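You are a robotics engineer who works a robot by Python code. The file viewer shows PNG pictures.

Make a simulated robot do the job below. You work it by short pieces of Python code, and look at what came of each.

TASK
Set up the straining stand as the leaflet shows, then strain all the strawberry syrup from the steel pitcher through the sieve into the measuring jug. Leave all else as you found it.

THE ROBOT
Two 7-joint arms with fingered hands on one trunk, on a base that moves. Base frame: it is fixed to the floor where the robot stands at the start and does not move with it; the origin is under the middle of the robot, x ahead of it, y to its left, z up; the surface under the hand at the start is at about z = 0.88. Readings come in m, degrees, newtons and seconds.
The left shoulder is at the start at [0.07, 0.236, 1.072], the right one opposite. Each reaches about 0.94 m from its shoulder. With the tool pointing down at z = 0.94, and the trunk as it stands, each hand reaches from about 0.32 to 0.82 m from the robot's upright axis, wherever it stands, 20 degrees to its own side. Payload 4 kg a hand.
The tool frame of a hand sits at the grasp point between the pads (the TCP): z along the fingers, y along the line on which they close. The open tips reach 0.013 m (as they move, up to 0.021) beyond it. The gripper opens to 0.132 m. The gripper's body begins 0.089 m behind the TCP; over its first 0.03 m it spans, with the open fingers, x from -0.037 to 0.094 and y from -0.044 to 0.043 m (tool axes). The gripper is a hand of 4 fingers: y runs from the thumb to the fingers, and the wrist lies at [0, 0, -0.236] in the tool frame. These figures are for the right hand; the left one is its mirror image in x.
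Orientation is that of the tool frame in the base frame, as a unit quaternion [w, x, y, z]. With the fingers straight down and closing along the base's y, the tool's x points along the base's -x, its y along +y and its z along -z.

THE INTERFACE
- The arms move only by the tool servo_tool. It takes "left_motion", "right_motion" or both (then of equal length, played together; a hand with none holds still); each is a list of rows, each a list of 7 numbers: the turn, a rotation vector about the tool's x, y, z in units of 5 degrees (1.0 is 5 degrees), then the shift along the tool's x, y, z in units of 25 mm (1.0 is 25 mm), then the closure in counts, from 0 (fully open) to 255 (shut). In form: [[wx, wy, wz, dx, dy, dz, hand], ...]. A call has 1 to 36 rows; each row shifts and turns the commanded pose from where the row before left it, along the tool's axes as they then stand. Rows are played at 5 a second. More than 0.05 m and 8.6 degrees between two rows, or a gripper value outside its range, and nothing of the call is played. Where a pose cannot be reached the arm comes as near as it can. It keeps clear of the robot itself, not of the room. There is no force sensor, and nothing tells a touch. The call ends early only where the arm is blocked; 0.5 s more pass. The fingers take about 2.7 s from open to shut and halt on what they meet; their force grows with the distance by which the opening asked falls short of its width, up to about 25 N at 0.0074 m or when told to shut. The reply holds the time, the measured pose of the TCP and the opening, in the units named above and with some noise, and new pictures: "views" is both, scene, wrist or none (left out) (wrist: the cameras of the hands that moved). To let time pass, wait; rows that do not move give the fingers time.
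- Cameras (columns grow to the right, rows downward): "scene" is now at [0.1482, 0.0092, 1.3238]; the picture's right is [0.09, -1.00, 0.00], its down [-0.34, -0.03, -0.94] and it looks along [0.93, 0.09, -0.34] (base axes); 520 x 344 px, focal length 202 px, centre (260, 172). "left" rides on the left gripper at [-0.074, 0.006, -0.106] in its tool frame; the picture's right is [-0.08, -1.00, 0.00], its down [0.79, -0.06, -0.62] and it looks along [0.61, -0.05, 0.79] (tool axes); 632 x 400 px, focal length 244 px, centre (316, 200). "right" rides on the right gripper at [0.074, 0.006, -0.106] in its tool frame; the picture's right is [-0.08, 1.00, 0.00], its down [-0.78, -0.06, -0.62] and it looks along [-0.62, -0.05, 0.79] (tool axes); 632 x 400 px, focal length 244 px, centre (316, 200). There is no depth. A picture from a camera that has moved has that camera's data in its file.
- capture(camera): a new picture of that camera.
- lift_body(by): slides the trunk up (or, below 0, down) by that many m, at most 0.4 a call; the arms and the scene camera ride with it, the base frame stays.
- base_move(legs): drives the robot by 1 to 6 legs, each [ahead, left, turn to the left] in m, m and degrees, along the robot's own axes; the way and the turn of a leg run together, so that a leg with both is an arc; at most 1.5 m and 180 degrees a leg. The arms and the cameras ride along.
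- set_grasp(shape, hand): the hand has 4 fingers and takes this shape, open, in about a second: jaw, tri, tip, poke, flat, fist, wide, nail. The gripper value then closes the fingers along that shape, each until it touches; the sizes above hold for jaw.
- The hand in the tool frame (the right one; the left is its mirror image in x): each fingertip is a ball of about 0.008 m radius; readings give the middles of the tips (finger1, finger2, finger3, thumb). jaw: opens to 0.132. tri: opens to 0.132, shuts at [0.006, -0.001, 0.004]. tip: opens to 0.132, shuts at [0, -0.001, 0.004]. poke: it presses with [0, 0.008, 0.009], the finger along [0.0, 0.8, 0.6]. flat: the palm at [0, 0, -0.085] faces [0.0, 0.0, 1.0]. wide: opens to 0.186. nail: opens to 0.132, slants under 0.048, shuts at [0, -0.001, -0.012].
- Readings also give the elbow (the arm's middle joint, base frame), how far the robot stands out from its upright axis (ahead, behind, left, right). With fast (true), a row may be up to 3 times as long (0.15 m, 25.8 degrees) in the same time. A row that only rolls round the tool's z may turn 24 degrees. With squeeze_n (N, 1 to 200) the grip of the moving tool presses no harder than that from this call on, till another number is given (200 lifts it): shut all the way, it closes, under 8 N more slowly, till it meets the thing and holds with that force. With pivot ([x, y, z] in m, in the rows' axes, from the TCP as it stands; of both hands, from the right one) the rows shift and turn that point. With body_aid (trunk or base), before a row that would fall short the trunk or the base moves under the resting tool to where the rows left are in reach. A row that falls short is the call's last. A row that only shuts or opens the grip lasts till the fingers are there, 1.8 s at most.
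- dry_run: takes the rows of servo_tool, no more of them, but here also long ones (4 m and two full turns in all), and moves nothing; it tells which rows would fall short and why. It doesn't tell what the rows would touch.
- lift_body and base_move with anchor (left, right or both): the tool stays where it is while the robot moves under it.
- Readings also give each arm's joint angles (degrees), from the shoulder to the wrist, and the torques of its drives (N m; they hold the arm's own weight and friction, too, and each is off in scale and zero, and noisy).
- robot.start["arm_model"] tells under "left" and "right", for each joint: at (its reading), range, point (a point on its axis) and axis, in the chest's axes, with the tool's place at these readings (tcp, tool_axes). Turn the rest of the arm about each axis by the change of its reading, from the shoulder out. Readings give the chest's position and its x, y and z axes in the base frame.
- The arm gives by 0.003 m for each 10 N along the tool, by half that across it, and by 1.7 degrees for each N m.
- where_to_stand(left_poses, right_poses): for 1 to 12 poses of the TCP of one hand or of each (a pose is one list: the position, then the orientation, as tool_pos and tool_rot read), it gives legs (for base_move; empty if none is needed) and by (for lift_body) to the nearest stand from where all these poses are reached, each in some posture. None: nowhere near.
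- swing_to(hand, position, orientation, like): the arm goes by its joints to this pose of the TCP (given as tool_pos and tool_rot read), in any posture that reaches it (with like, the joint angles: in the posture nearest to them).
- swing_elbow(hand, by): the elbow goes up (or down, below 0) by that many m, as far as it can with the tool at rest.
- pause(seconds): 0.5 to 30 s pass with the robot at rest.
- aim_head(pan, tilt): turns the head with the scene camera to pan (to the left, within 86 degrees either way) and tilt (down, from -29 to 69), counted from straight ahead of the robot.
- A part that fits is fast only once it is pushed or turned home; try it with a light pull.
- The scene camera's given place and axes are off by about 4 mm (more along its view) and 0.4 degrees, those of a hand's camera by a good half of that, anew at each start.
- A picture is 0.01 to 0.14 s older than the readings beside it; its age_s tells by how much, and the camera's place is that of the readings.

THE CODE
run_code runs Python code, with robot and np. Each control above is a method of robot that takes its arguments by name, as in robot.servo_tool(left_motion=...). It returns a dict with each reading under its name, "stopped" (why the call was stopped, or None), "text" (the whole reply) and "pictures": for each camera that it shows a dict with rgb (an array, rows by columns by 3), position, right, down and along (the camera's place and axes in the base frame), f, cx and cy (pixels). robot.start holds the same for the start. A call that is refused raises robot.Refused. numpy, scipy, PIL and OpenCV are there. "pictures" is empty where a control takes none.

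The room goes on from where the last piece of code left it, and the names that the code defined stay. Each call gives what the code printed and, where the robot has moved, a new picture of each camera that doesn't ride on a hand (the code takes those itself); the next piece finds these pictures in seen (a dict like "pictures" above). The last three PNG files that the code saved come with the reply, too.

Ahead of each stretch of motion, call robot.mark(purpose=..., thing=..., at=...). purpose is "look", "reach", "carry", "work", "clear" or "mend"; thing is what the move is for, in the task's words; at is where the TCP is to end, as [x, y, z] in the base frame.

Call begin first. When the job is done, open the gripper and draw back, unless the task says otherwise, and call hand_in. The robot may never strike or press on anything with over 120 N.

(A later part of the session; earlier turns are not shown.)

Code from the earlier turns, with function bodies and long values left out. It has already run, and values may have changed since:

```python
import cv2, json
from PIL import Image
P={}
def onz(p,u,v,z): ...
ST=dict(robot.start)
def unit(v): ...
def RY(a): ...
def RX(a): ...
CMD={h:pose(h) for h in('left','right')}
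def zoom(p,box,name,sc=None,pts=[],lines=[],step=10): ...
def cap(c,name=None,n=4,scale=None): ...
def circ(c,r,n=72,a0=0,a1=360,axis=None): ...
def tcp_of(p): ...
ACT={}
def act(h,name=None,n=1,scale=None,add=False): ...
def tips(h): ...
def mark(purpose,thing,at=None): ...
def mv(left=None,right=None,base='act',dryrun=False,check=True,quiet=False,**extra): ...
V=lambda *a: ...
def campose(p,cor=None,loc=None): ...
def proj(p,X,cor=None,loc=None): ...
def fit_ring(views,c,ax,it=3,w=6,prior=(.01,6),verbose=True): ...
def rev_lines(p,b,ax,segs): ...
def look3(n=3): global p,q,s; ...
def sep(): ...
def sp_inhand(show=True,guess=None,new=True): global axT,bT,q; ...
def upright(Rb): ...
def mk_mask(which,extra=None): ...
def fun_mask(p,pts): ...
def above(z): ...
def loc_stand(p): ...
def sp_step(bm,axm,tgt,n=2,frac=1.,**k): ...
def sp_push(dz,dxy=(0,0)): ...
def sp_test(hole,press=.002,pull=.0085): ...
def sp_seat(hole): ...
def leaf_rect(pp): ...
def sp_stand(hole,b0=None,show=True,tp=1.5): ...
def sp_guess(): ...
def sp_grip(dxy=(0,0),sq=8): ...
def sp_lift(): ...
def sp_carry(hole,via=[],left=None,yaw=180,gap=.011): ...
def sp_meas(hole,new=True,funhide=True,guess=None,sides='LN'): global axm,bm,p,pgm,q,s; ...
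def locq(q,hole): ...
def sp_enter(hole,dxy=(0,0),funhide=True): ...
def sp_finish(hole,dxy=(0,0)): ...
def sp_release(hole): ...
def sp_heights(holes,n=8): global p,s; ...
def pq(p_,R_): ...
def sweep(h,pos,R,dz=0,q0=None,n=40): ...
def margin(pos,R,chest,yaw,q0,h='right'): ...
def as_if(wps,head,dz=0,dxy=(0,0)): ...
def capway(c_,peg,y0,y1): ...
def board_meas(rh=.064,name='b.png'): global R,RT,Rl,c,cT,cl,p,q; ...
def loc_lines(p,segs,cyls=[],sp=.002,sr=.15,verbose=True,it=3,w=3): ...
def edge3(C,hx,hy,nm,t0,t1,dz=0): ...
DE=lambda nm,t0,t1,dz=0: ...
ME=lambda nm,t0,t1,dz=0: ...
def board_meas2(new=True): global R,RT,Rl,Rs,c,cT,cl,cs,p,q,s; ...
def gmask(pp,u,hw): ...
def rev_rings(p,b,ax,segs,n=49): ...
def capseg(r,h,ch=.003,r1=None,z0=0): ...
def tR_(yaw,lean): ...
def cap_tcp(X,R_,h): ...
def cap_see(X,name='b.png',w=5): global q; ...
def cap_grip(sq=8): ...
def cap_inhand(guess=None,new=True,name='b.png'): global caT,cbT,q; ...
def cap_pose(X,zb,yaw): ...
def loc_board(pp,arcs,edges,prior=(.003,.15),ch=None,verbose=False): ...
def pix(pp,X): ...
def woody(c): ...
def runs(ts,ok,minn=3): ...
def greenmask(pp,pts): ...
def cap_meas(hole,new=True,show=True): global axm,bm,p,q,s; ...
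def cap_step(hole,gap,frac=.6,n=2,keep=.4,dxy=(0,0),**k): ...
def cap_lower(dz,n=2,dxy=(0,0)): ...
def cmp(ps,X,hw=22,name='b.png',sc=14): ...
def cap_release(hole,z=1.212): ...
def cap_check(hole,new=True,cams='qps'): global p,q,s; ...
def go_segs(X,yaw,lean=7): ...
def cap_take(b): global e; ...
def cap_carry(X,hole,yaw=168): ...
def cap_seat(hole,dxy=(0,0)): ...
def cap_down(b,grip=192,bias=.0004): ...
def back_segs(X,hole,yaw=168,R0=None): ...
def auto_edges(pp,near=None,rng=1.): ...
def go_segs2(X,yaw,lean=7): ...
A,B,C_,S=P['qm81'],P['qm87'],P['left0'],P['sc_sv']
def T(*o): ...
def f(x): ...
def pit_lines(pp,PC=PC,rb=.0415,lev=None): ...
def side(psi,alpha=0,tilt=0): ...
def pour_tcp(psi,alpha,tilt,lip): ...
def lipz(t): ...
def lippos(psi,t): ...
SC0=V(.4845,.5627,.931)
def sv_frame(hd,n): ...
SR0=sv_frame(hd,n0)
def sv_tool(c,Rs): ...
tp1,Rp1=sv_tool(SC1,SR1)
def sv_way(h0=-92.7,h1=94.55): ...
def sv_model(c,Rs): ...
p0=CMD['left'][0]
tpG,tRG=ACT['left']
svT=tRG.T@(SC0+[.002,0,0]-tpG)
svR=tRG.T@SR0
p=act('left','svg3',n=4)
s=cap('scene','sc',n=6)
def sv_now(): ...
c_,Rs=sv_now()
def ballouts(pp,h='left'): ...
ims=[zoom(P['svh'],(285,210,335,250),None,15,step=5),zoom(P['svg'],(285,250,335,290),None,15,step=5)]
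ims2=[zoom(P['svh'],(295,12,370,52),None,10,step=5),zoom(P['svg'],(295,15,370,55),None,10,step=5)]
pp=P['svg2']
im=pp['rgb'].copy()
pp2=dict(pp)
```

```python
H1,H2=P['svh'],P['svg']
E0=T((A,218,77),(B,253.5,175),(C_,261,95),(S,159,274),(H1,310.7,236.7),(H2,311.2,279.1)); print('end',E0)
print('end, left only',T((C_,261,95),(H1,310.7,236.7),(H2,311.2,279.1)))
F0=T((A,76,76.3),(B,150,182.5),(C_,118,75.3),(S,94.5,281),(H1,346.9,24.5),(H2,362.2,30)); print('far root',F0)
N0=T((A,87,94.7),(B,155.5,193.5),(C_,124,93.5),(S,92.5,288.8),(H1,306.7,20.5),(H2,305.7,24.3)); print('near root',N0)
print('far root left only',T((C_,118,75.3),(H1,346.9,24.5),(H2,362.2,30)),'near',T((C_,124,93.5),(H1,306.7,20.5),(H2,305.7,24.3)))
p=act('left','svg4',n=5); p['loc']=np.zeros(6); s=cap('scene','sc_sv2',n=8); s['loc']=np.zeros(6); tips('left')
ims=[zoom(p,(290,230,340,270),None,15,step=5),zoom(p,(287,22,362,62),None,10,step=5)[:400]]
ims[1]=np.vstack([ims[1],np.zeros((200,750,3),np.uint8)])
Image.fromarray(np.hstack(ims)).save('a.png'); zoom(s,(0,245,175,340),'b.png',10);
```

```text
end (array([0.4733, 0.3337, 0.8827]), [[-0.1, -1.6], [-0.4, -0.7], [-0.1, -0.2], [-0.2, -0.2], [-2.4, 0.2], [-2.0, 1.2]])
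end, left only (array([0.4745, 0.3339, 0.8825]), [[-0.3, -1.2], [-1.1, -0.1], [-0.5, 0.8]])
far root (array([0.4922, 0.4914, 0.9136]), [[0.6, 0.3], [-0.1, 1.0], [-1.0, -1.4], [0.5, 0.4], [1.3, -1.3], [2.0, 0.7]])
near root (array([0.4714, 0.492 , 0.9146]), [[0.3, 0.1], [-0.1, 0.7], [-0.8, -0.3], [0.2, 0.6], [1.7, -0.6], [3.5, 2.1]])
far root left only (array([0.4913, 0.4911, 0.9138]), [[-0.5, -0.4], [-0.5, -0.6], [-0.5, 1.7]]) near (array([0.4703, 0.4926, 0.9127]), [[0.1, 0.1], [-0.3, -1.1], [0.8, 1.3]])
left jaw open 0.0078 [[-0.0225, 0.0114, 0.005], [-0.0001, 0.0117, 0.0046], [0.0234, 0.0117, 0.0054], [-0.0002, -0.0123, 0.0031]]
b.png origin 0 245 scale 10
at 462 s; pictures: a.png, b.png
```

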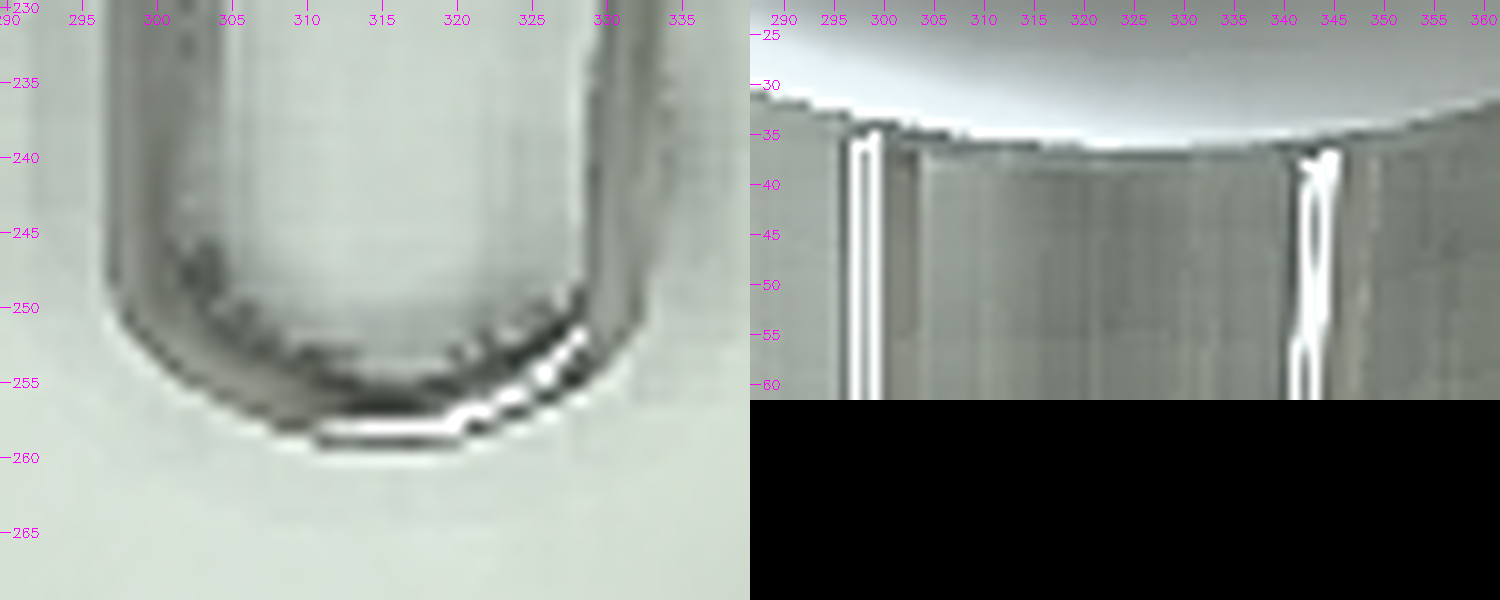

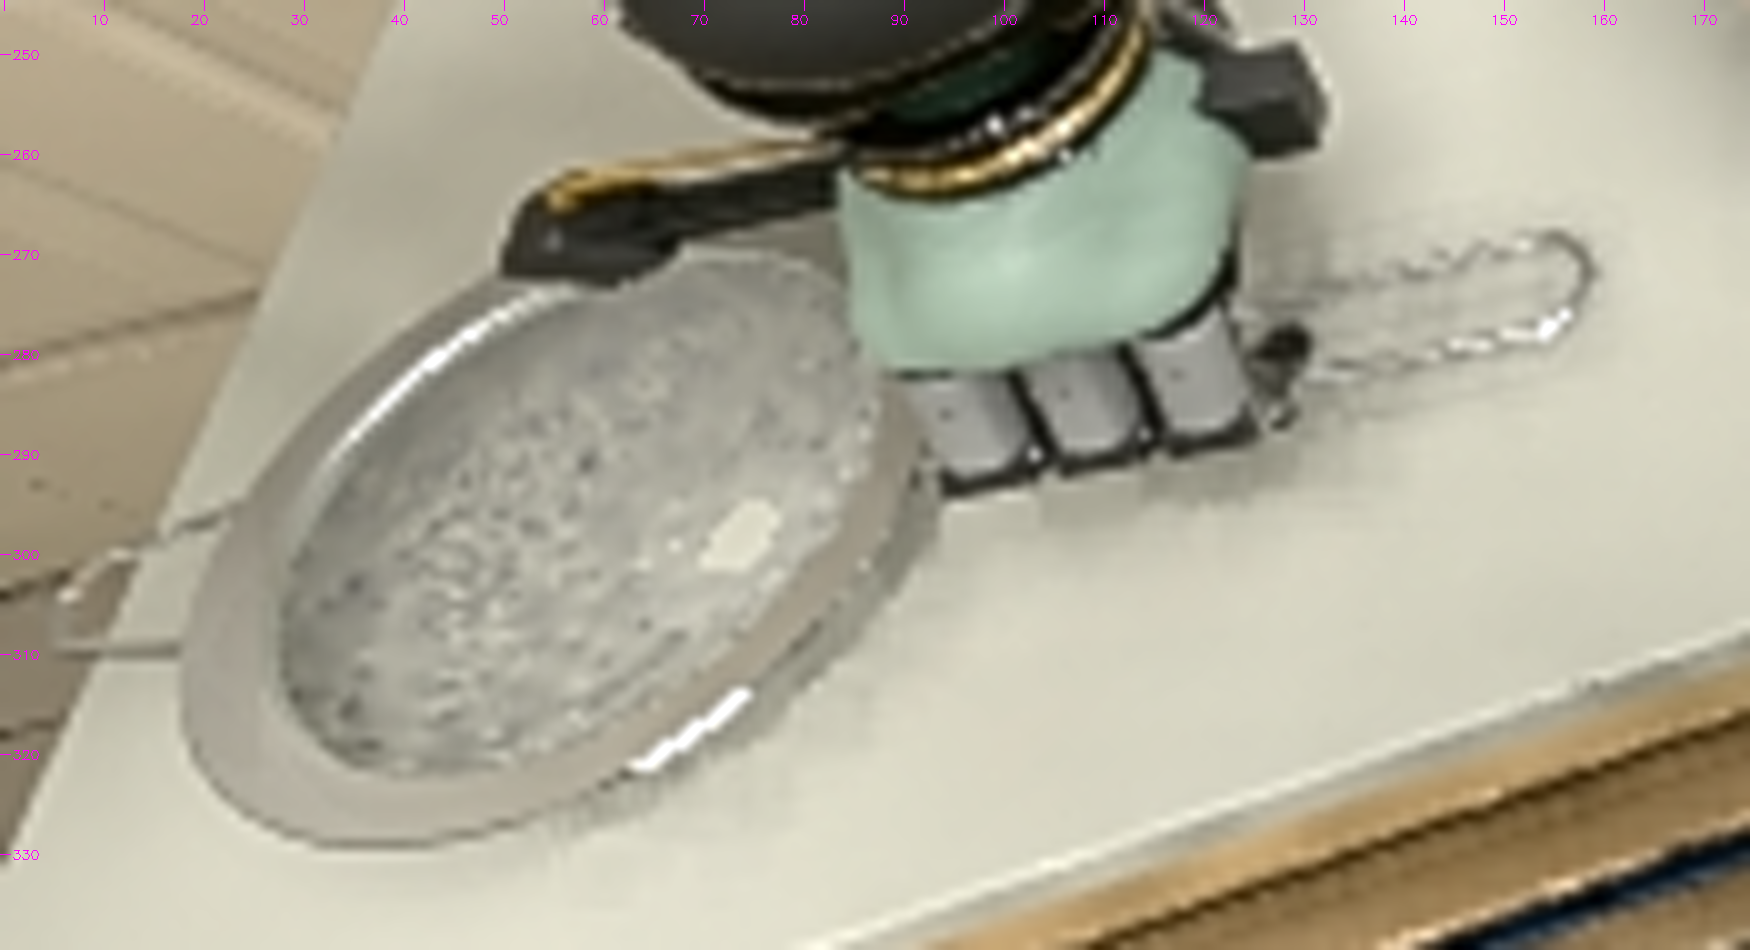

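```python
En=onz(p,315.3,257.2,.8825); Rn=(onz(p,299.8,34,.9135)+onz(p,345.3,35.5,.9135))/2
hd=unit(En-Rn); n0=unit(np.cross(hd,np.cross([0,0,1],hd))); SR0=sv_frame(hd,n0); SC0=Rn-hd*.073   # now on the wires' plane
print(En,Rn,SC0,np.degrees(np.arctan2(hd[1],hd[0])),np.linalg.norm(En-SC0))
RG=.110
RTS=np.c_[V(1,0,0),V(0,-1,0),V(0,0,-1)]@RY(2)@RX(-2.5)
pTS=V(RG,0,-.0027)-RTS@V(0,-.0005,.0042)
for t in ([-.023,.0185,.0052],[0,.019,.0052],[.023,.0195,.0052],[0,-.02,.0032]): print(((pTS+RTS@V(*t))*1000).round(1))
tg,Rg=sv_tool(SC0,SR0); print(tg,Rg)
```

```text
[0.4809 0.3372 0.8825] [0.4798 0.4942 0.9135] [0.4793 0.5658 0.9276] -89.5988540732239 0.23301162749700038
[ 87.  -19.   -3.7]
[110.  -19.5  -2.8]
[133. -20.  -2.]
[110.   19.5  -2.6]
[0.4797 0.4577 0.9078] [[ 0.0069 -0.999  -0.0447]
 [-0.9872 -0.0139  0.1589]
 [-0.1594  0.0431 -0.9863]]
at 462 s; pictures: none, as the robot has not moved
```

```python
mark('mend','sieve',tg)
mv(left=[176,([(tg+n0*.022,Rg,176),(tg,Rg,180)],dict(n=5,rad=.012))],base='cmd',squeeze_n=200); tips('left')
def sv_look(name='svg5',c=None,Rs=None):
    global p,s
    c=SC0 if c is None else c; Rs=SR0 if Rs is None else Rs
    p=act('left',name,n=4); p['loc']=np.zeros(6); s=cap('scene','sc',n=6)
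    T_=np.array(ST['left_fingertips']); tp,tR=ACT['left']
    for t in T_: print('tip in sieve frame',((Rs.T@(tp+tR@t-c))*1000).round(1))
    pp2=dict(p); pp2['rgb']=(255*(p['rgb']/255.)**.7).astype(np.uint8)
    zoom(pp2,(180,0,470,330),'a.png',4,lines=[proj(p,x) for x in sv_model(c,Rs)[2:3]+sv_model(c+Rs[:,2]*.003,Rs)[:2]],step=20)
    u=proj(s,c+Rs[:,0]*.06); zoom(s,(u[0]-95,u[1]-55,u[0]+85,u[1]+50),'b.png',9,lines=[proj(s,x) for x in sv_model(c+Rs[:,2]*.002,Rs)])
sv_look()
```

```text
left 6 rows t=464.6 at [0.4791 0.4576 0.9079] err [-0.7 -0.1  0.1] mm [-0.13 -0.21 -0.09] open 0.0377
   q [103.1, 35.8, -127.1, 109.0, -67.9, -1.8, -30.2] tq [17.78, -2.3, 7.59, -0.7, -0.33, -0.17, 0.27] elbow [0.341, 0.5998, 1.3625]
left jaw open 0.0377 [[-0.0232, 0.0285, 0.0051], [0.0, 0.0277, 0.0057], [0.0229, 0.0284, 0.005], [0.0001, -0.0292, 0.004]]
tip in sieve frame [ 86.9 -29.6  -3.2]
tip in sieve frame [110.1 -28.9  -3. ]
tip in sieve frame [133.  -29.6  -1.4]
tip in sieve frame [110.3  28.   -3.6]
a.png origin 180 0 scale 4
b.png origin 0 233 scale 9
at 465 s; pictures: scene, a.png, b.png
```

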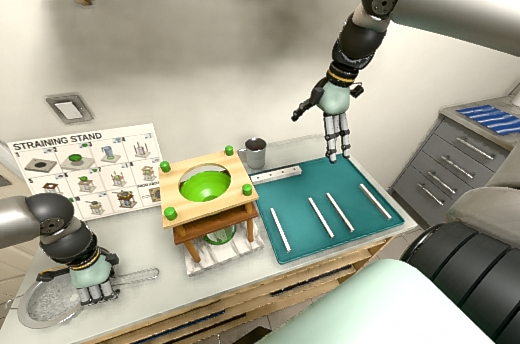

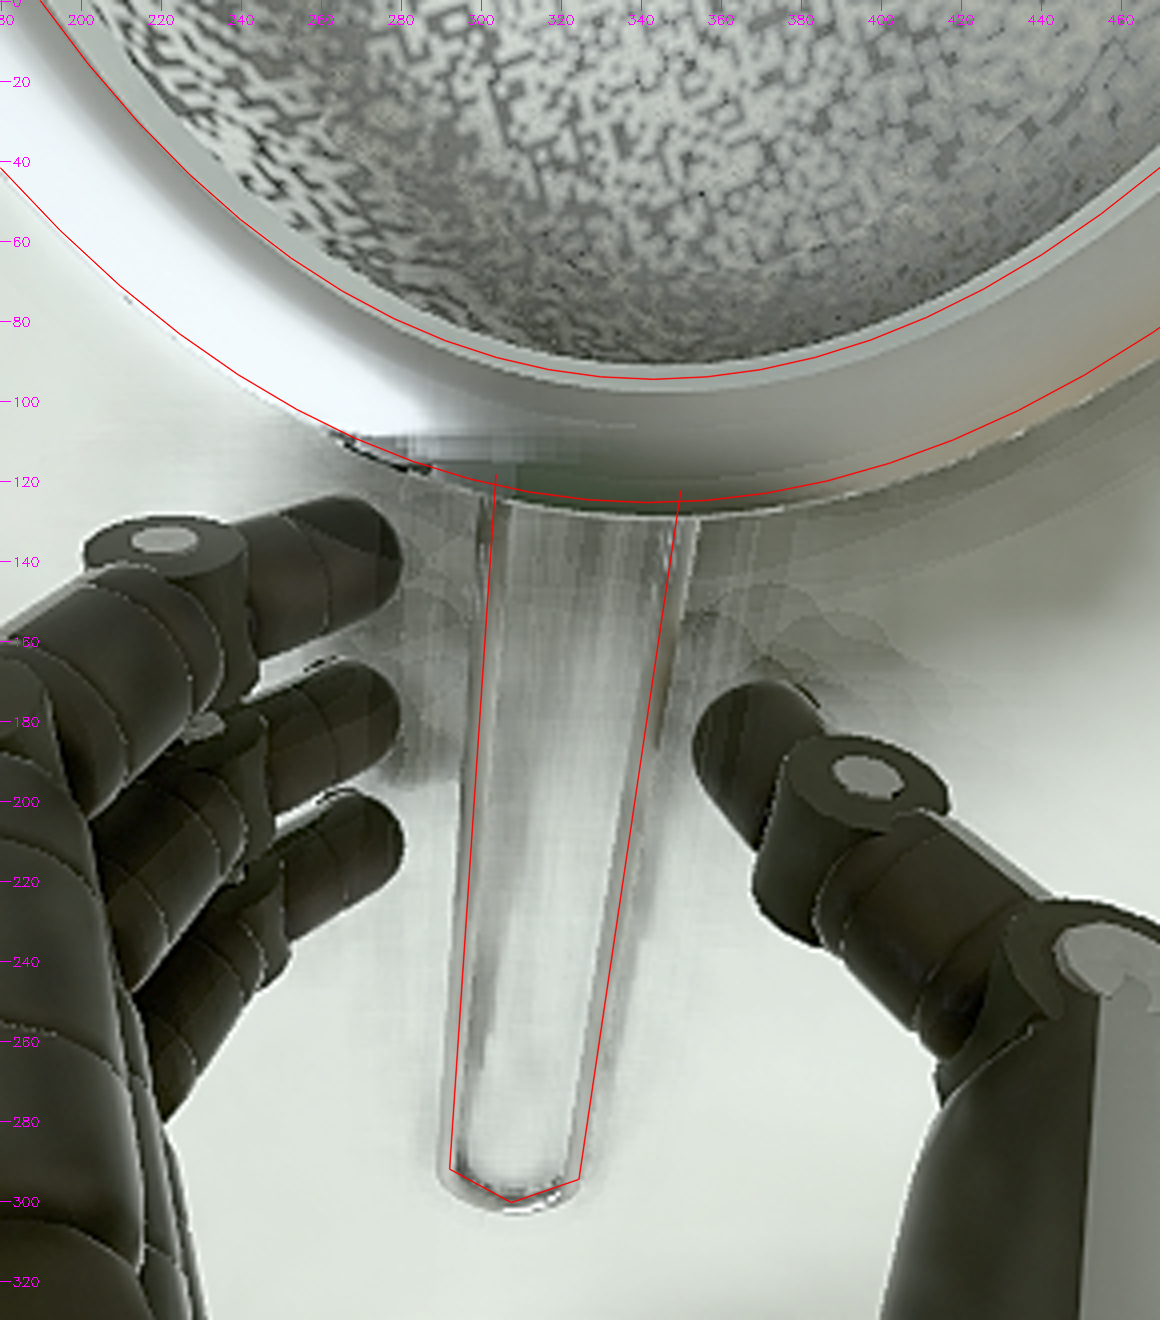

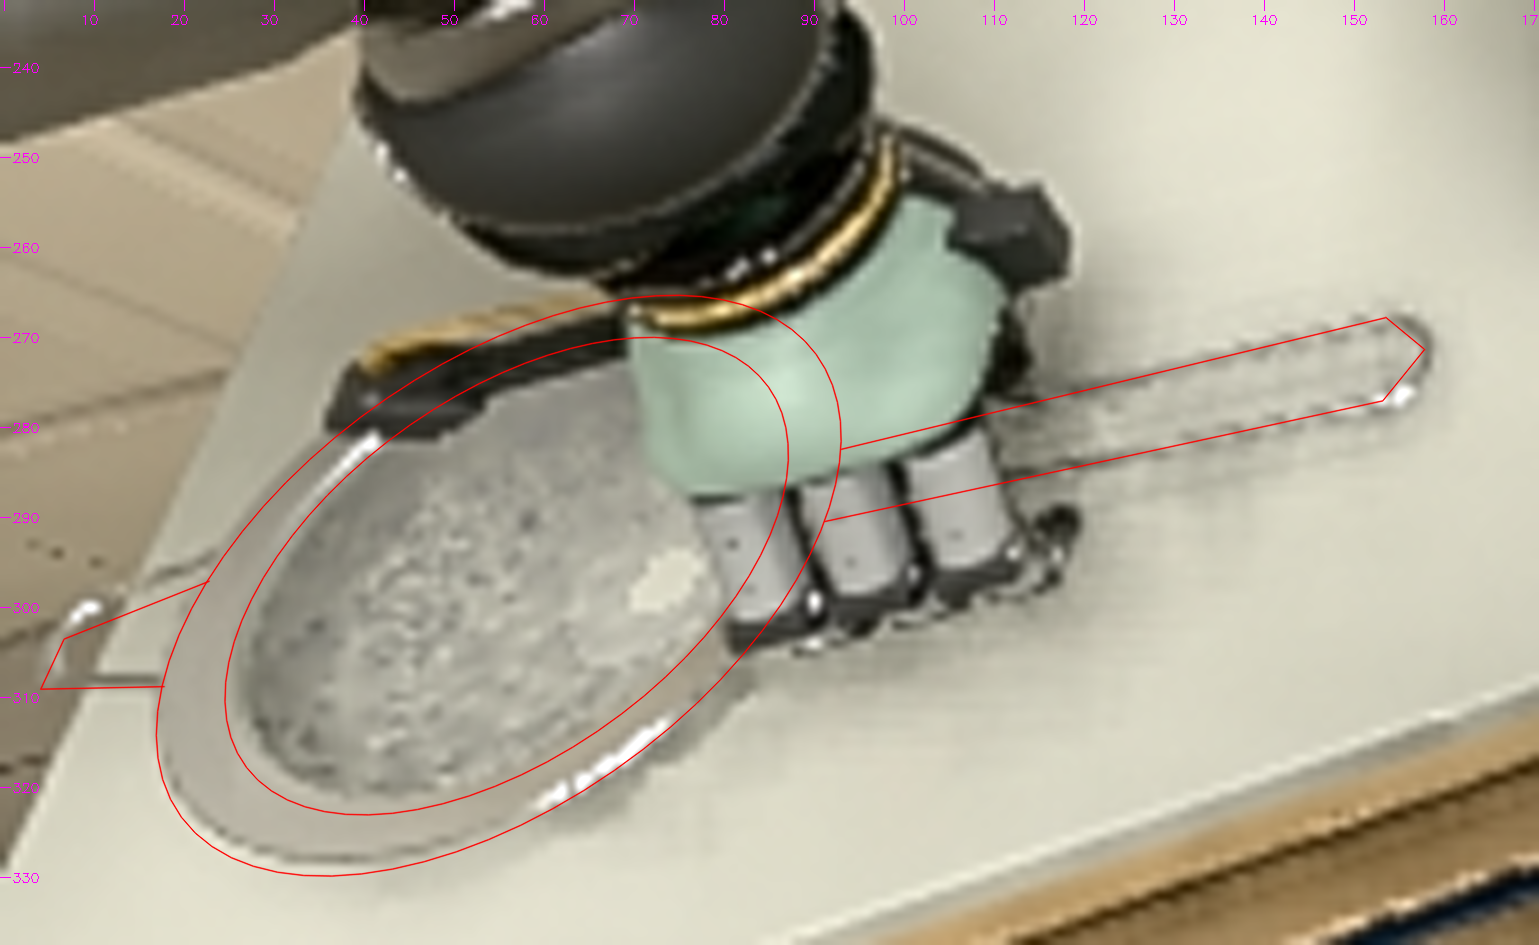

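```python
p0=CMD['left'][0]
mv(left=[([(p0+[.0008,0,0],None,198)],dict(n=1)),255,255,255,255],base='cmd',squeeze_n=25); tips('left')
sv_look('svg6')
```

```text
left 5 rows t=466.9 at [0.4805 0.4573 0.9073] err [-0.  -0.4 -0.5] mm [-0.17 -0.14 -0.15] open 0.0094
   q [103.0, 35.6, -127.1, 108.7, -67.8, -1.7, -30.3] tq [18.64, -1.81, 7.48, -0.99, -0.36, -0.11, 0.25] elbow [0.3415, 0.6001, 1.363]
left jaw open 0.0094 [[-0.023, 0.0036, 0.0003], [-0.0001, 0.0122, 0.0027], [0.0229, 0.0054, 0.0013], [0.0, -0.0003, -0.0038]]
tip in sieve frame [87.4 -3.1  0.1]
tip in sieve frame [110.3 -11.8  -1.1]
tip in sieve frame [133.3  -5.    0.9]
tip in sieve frame [110.2   0.9   4.9]
a.png origin 180 0 scale 4
b.png origin 0 233 scale 9
at 467 s; pictures: scene, a.png, b.png
```

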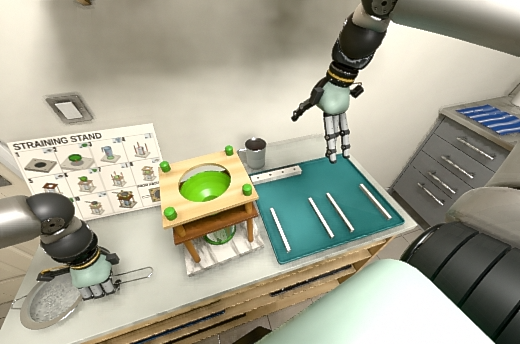

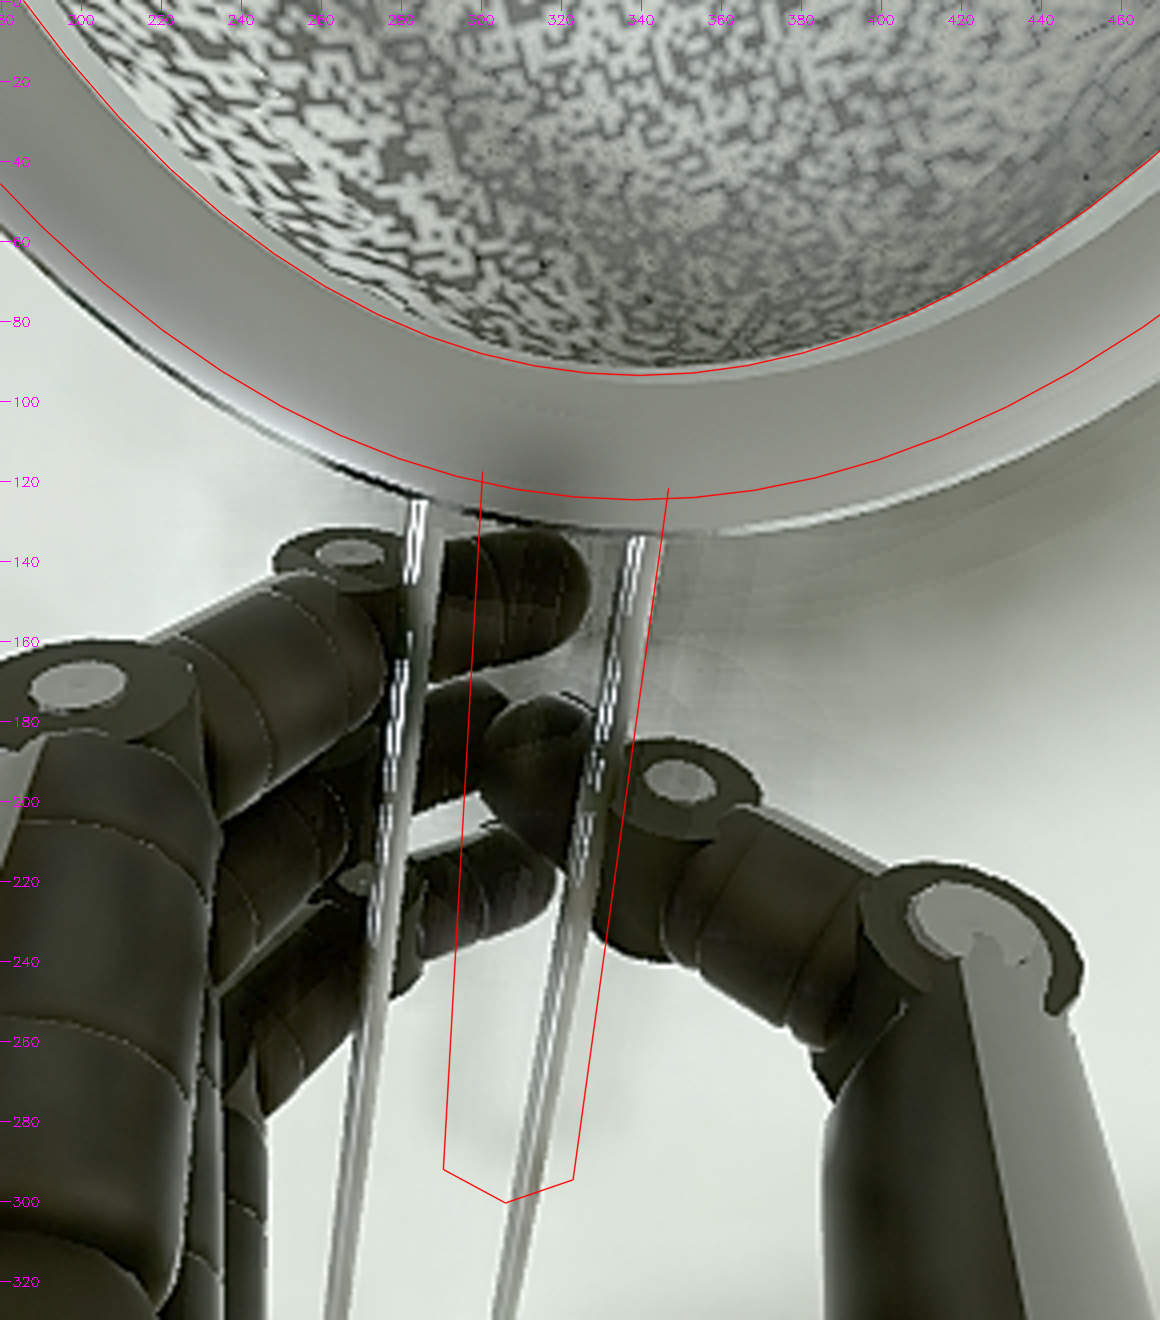

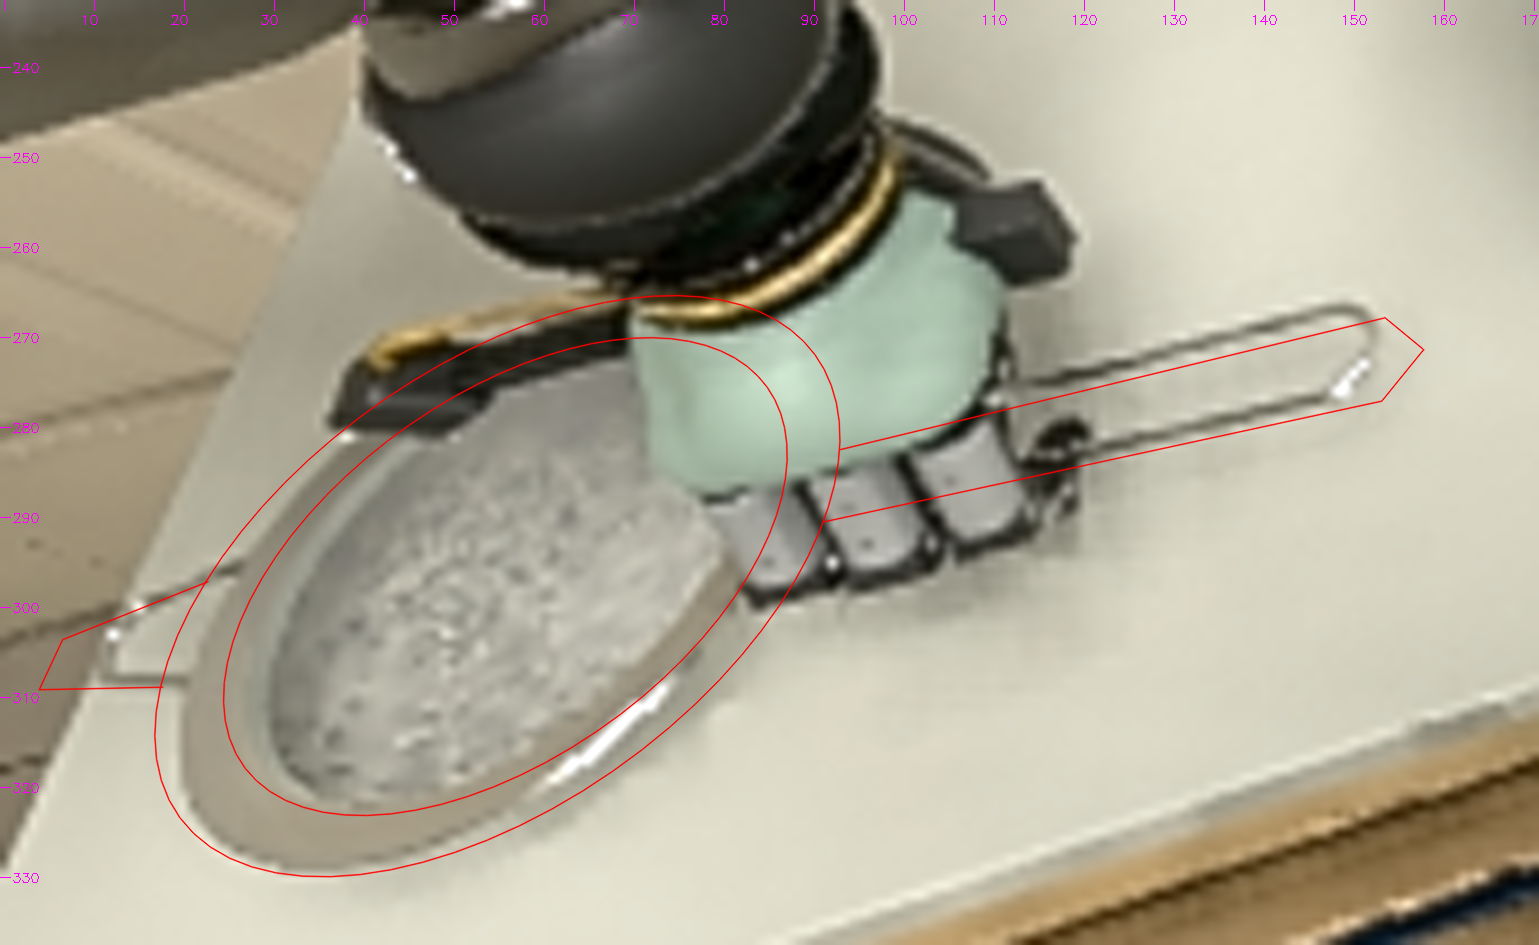

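```python
p0,R0_=CMD['left']
mark('mend','sieve',p0+[0,0,.04])
mv(left=[([(p0+[0,0,-.009],None,240)],dict(n=2,ease=False)),([(p0+[0,0,-.009],None,172)],dict(n=4,ease=False)),172,([(p0+[0,0,-.009]+n0*.045,None,168)],dict(n=3))],base='cmd',squeeze_n=200); tips('left')
sv_look('svg7')
```

```text
left 10 rows t=471.2 at [0.4822 0.4478 0.9438] err [ 1.6 -1.2  0.8] mm [-0.11 -0.1   0.21] open 0.0441
   q [106.5, 35.8, -124.3, 111.3, -71.6, 1.6, -27.9] tq [17.63, -2.62, 7.57, -1.24, -0.35, 0.05, 0.18] elbow [0.3383, 0.599, 1.3858]
left jaw open 0.0441 [[-0.0229, 0.0299, 0.0049], [0.0005, 0.0294, 0.005], [0.0236, 0.0299, 0.0049], [0.0009, -0.031, 0.0035]]
tip in sieve frame [ 90.1 -28.1  34.2]
tip in sieve frame [113.4 -27.5  35. ]
tip in sieve frame [136.5 -28.   35.9]
tip in sieve frame [113.6  32.9  33.9]
a.png origin 180 0 scale 4
b.png origin 0 233 scale 9
at 471 s; pictures: scene, a.png, b.png
```

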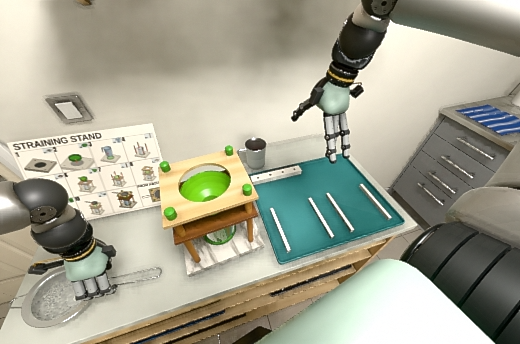

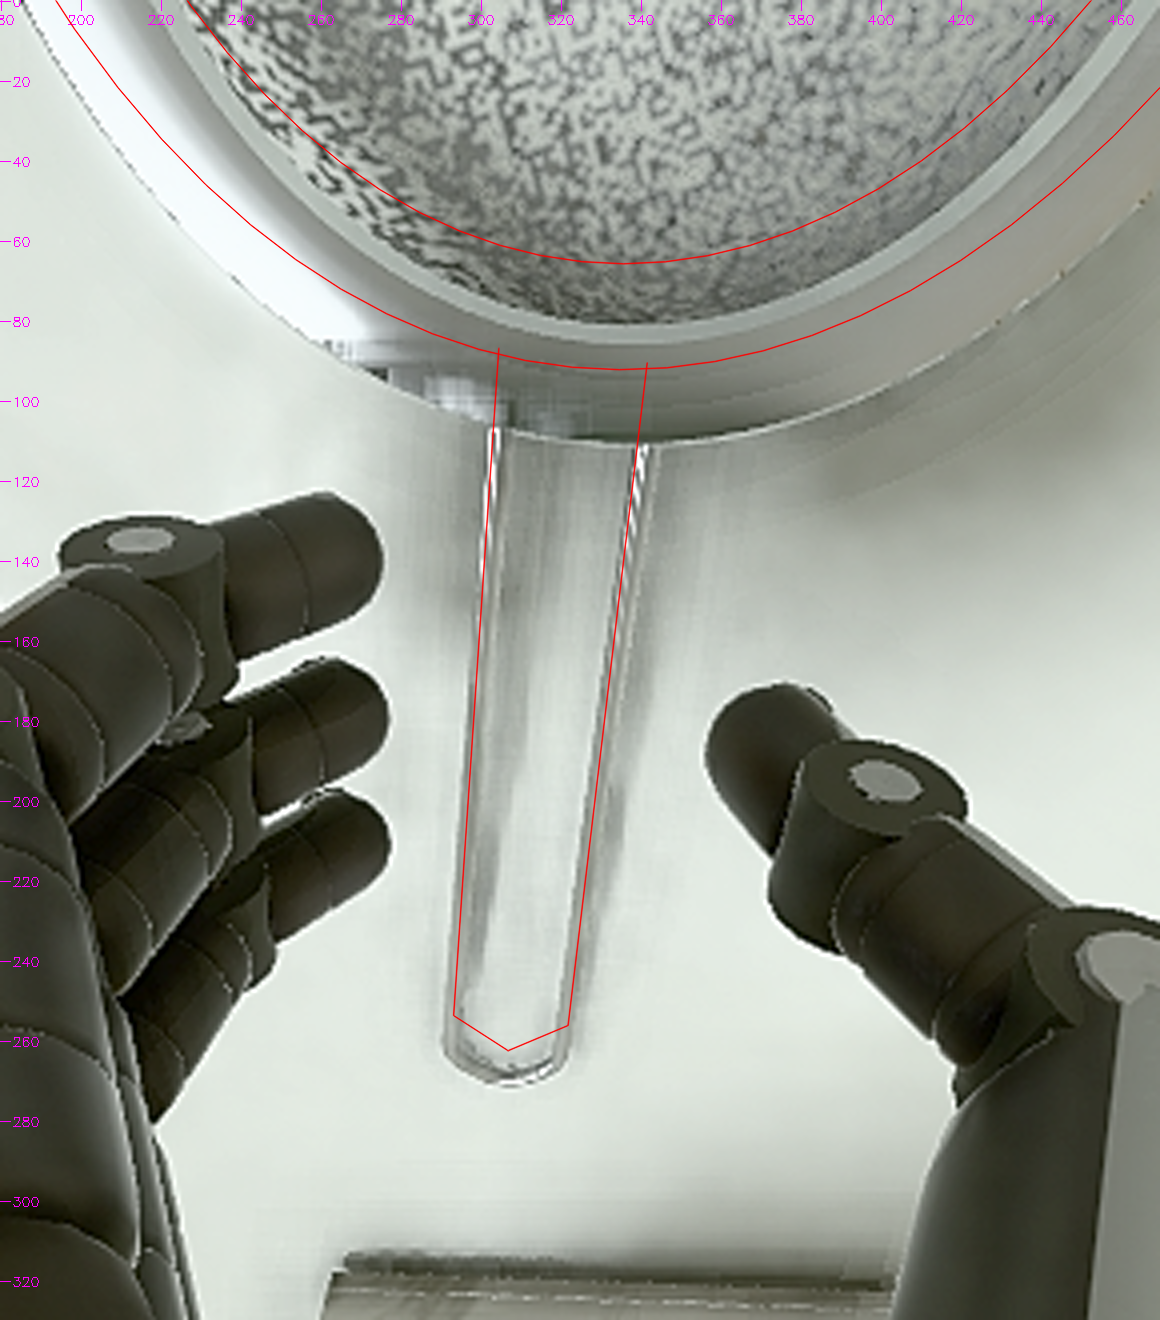

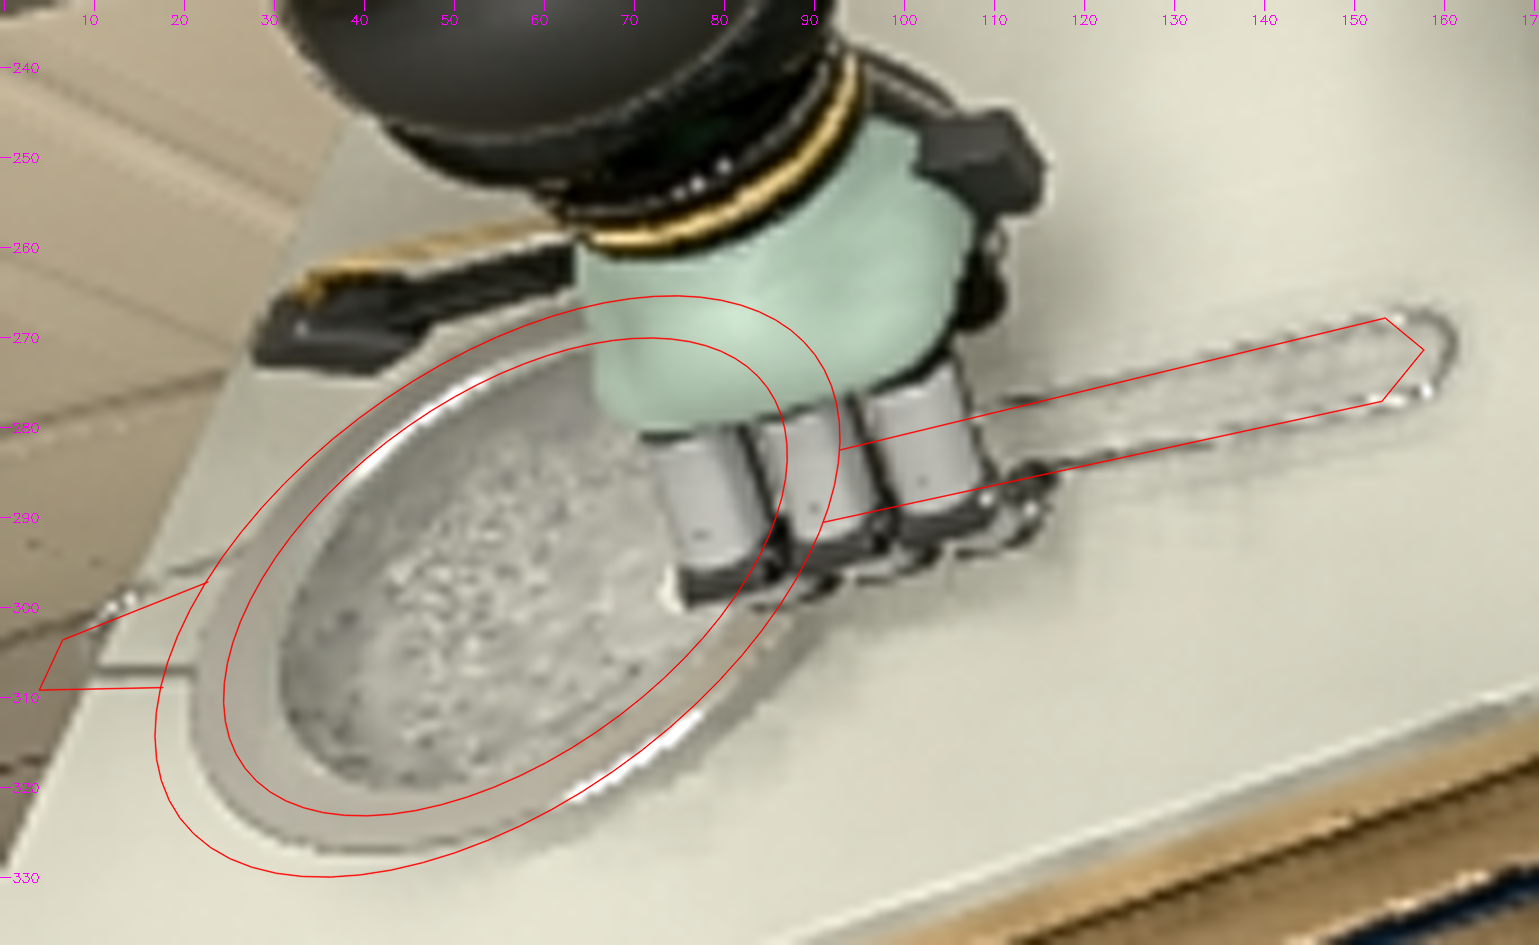

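```python
En=onz(p,307.5,269.3,.8825); Rn=(onz(p,303.5,106,.9150)+onz(p,340.8,110.3,.9150))/2
hd=unit(En-Rn+[0,0,.0015]); n0=unit(np.cross(hd,np.cross([0,0,1],hd))); SR0=sv_frame(hd,n0); SC0=Rn-hd*.073+n0*.001   # flange plane
print(En,Rn,SC0,np.degrees(np.arctan2(hd[1],hd[0])),np.linalg.norm(En-SC0))
c2,a2,data=fit_ring([(p,[(-150,-103),(-77,-30)],None,0,.0737)],SC0,n0,prior=(.003,2)) if False else (None,None,None)
def bowl(c,Rs,kind):
    d=np.linspace(0,.049,14)
    r=.0612*np.sqrt(1-(d/.049)**2+1e-9) if kind=='e' else np.sqrt(np.maximum(1e-9,.0627**2-(d+.0137)**2))
    return [('P',[(-a,b) for a,b in zip(d,r)])]
S=P['sc_sv']; cA=V(.4838,.5627,.9300); nA=unit(V(-.0097,-.2021,.9793))
ims=[]
for kind in 'es':
    ims.append(np.hstack([cv2.resize(zoom(S,(40,265,105,335),None,10,lines=rev_lines(S,cA,nA,bowl(0,0,kind))+[proj(S,circ(cA,.0737,73,axis=nA))]),(600,640)),
      cv2.resize(zoom(P['qm84'],(0,180,70,255),None,9,lines=rev_lines(P['qm84'],cA,nA,bowl(0,0,kind))+[proj(P['qm84'],circ(cA,.0737,73,axis=nA))]),(600,640)),
      cv2.resize(zoom(P['qm87'],(90,145,165,225),None,8,lines=rev_lines(P['qm87'],cA,nA,bowl(0,0,kind))+[proj(P['qm87'],circ(cA,.0737,73,axis=nA))]),(600,640))]))
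Image.fromarray(np.vstack(ims)).save('b.png')
zoom(p,(130,0,560,300),'a.png',4,lines=[proj(p,x) for x in sv_model(SC0,SR0)[:3]],step=20);
```

```text
[0.4826 0.3267 0.8825] [0.4806 0.4841 0.915 ] [0.4796 0.5555 0.9301] -89.25946660061433 0.23369667840865693
a.png origin 130 0 scale 4
at 471 s; pictures: b.png, a.png
```

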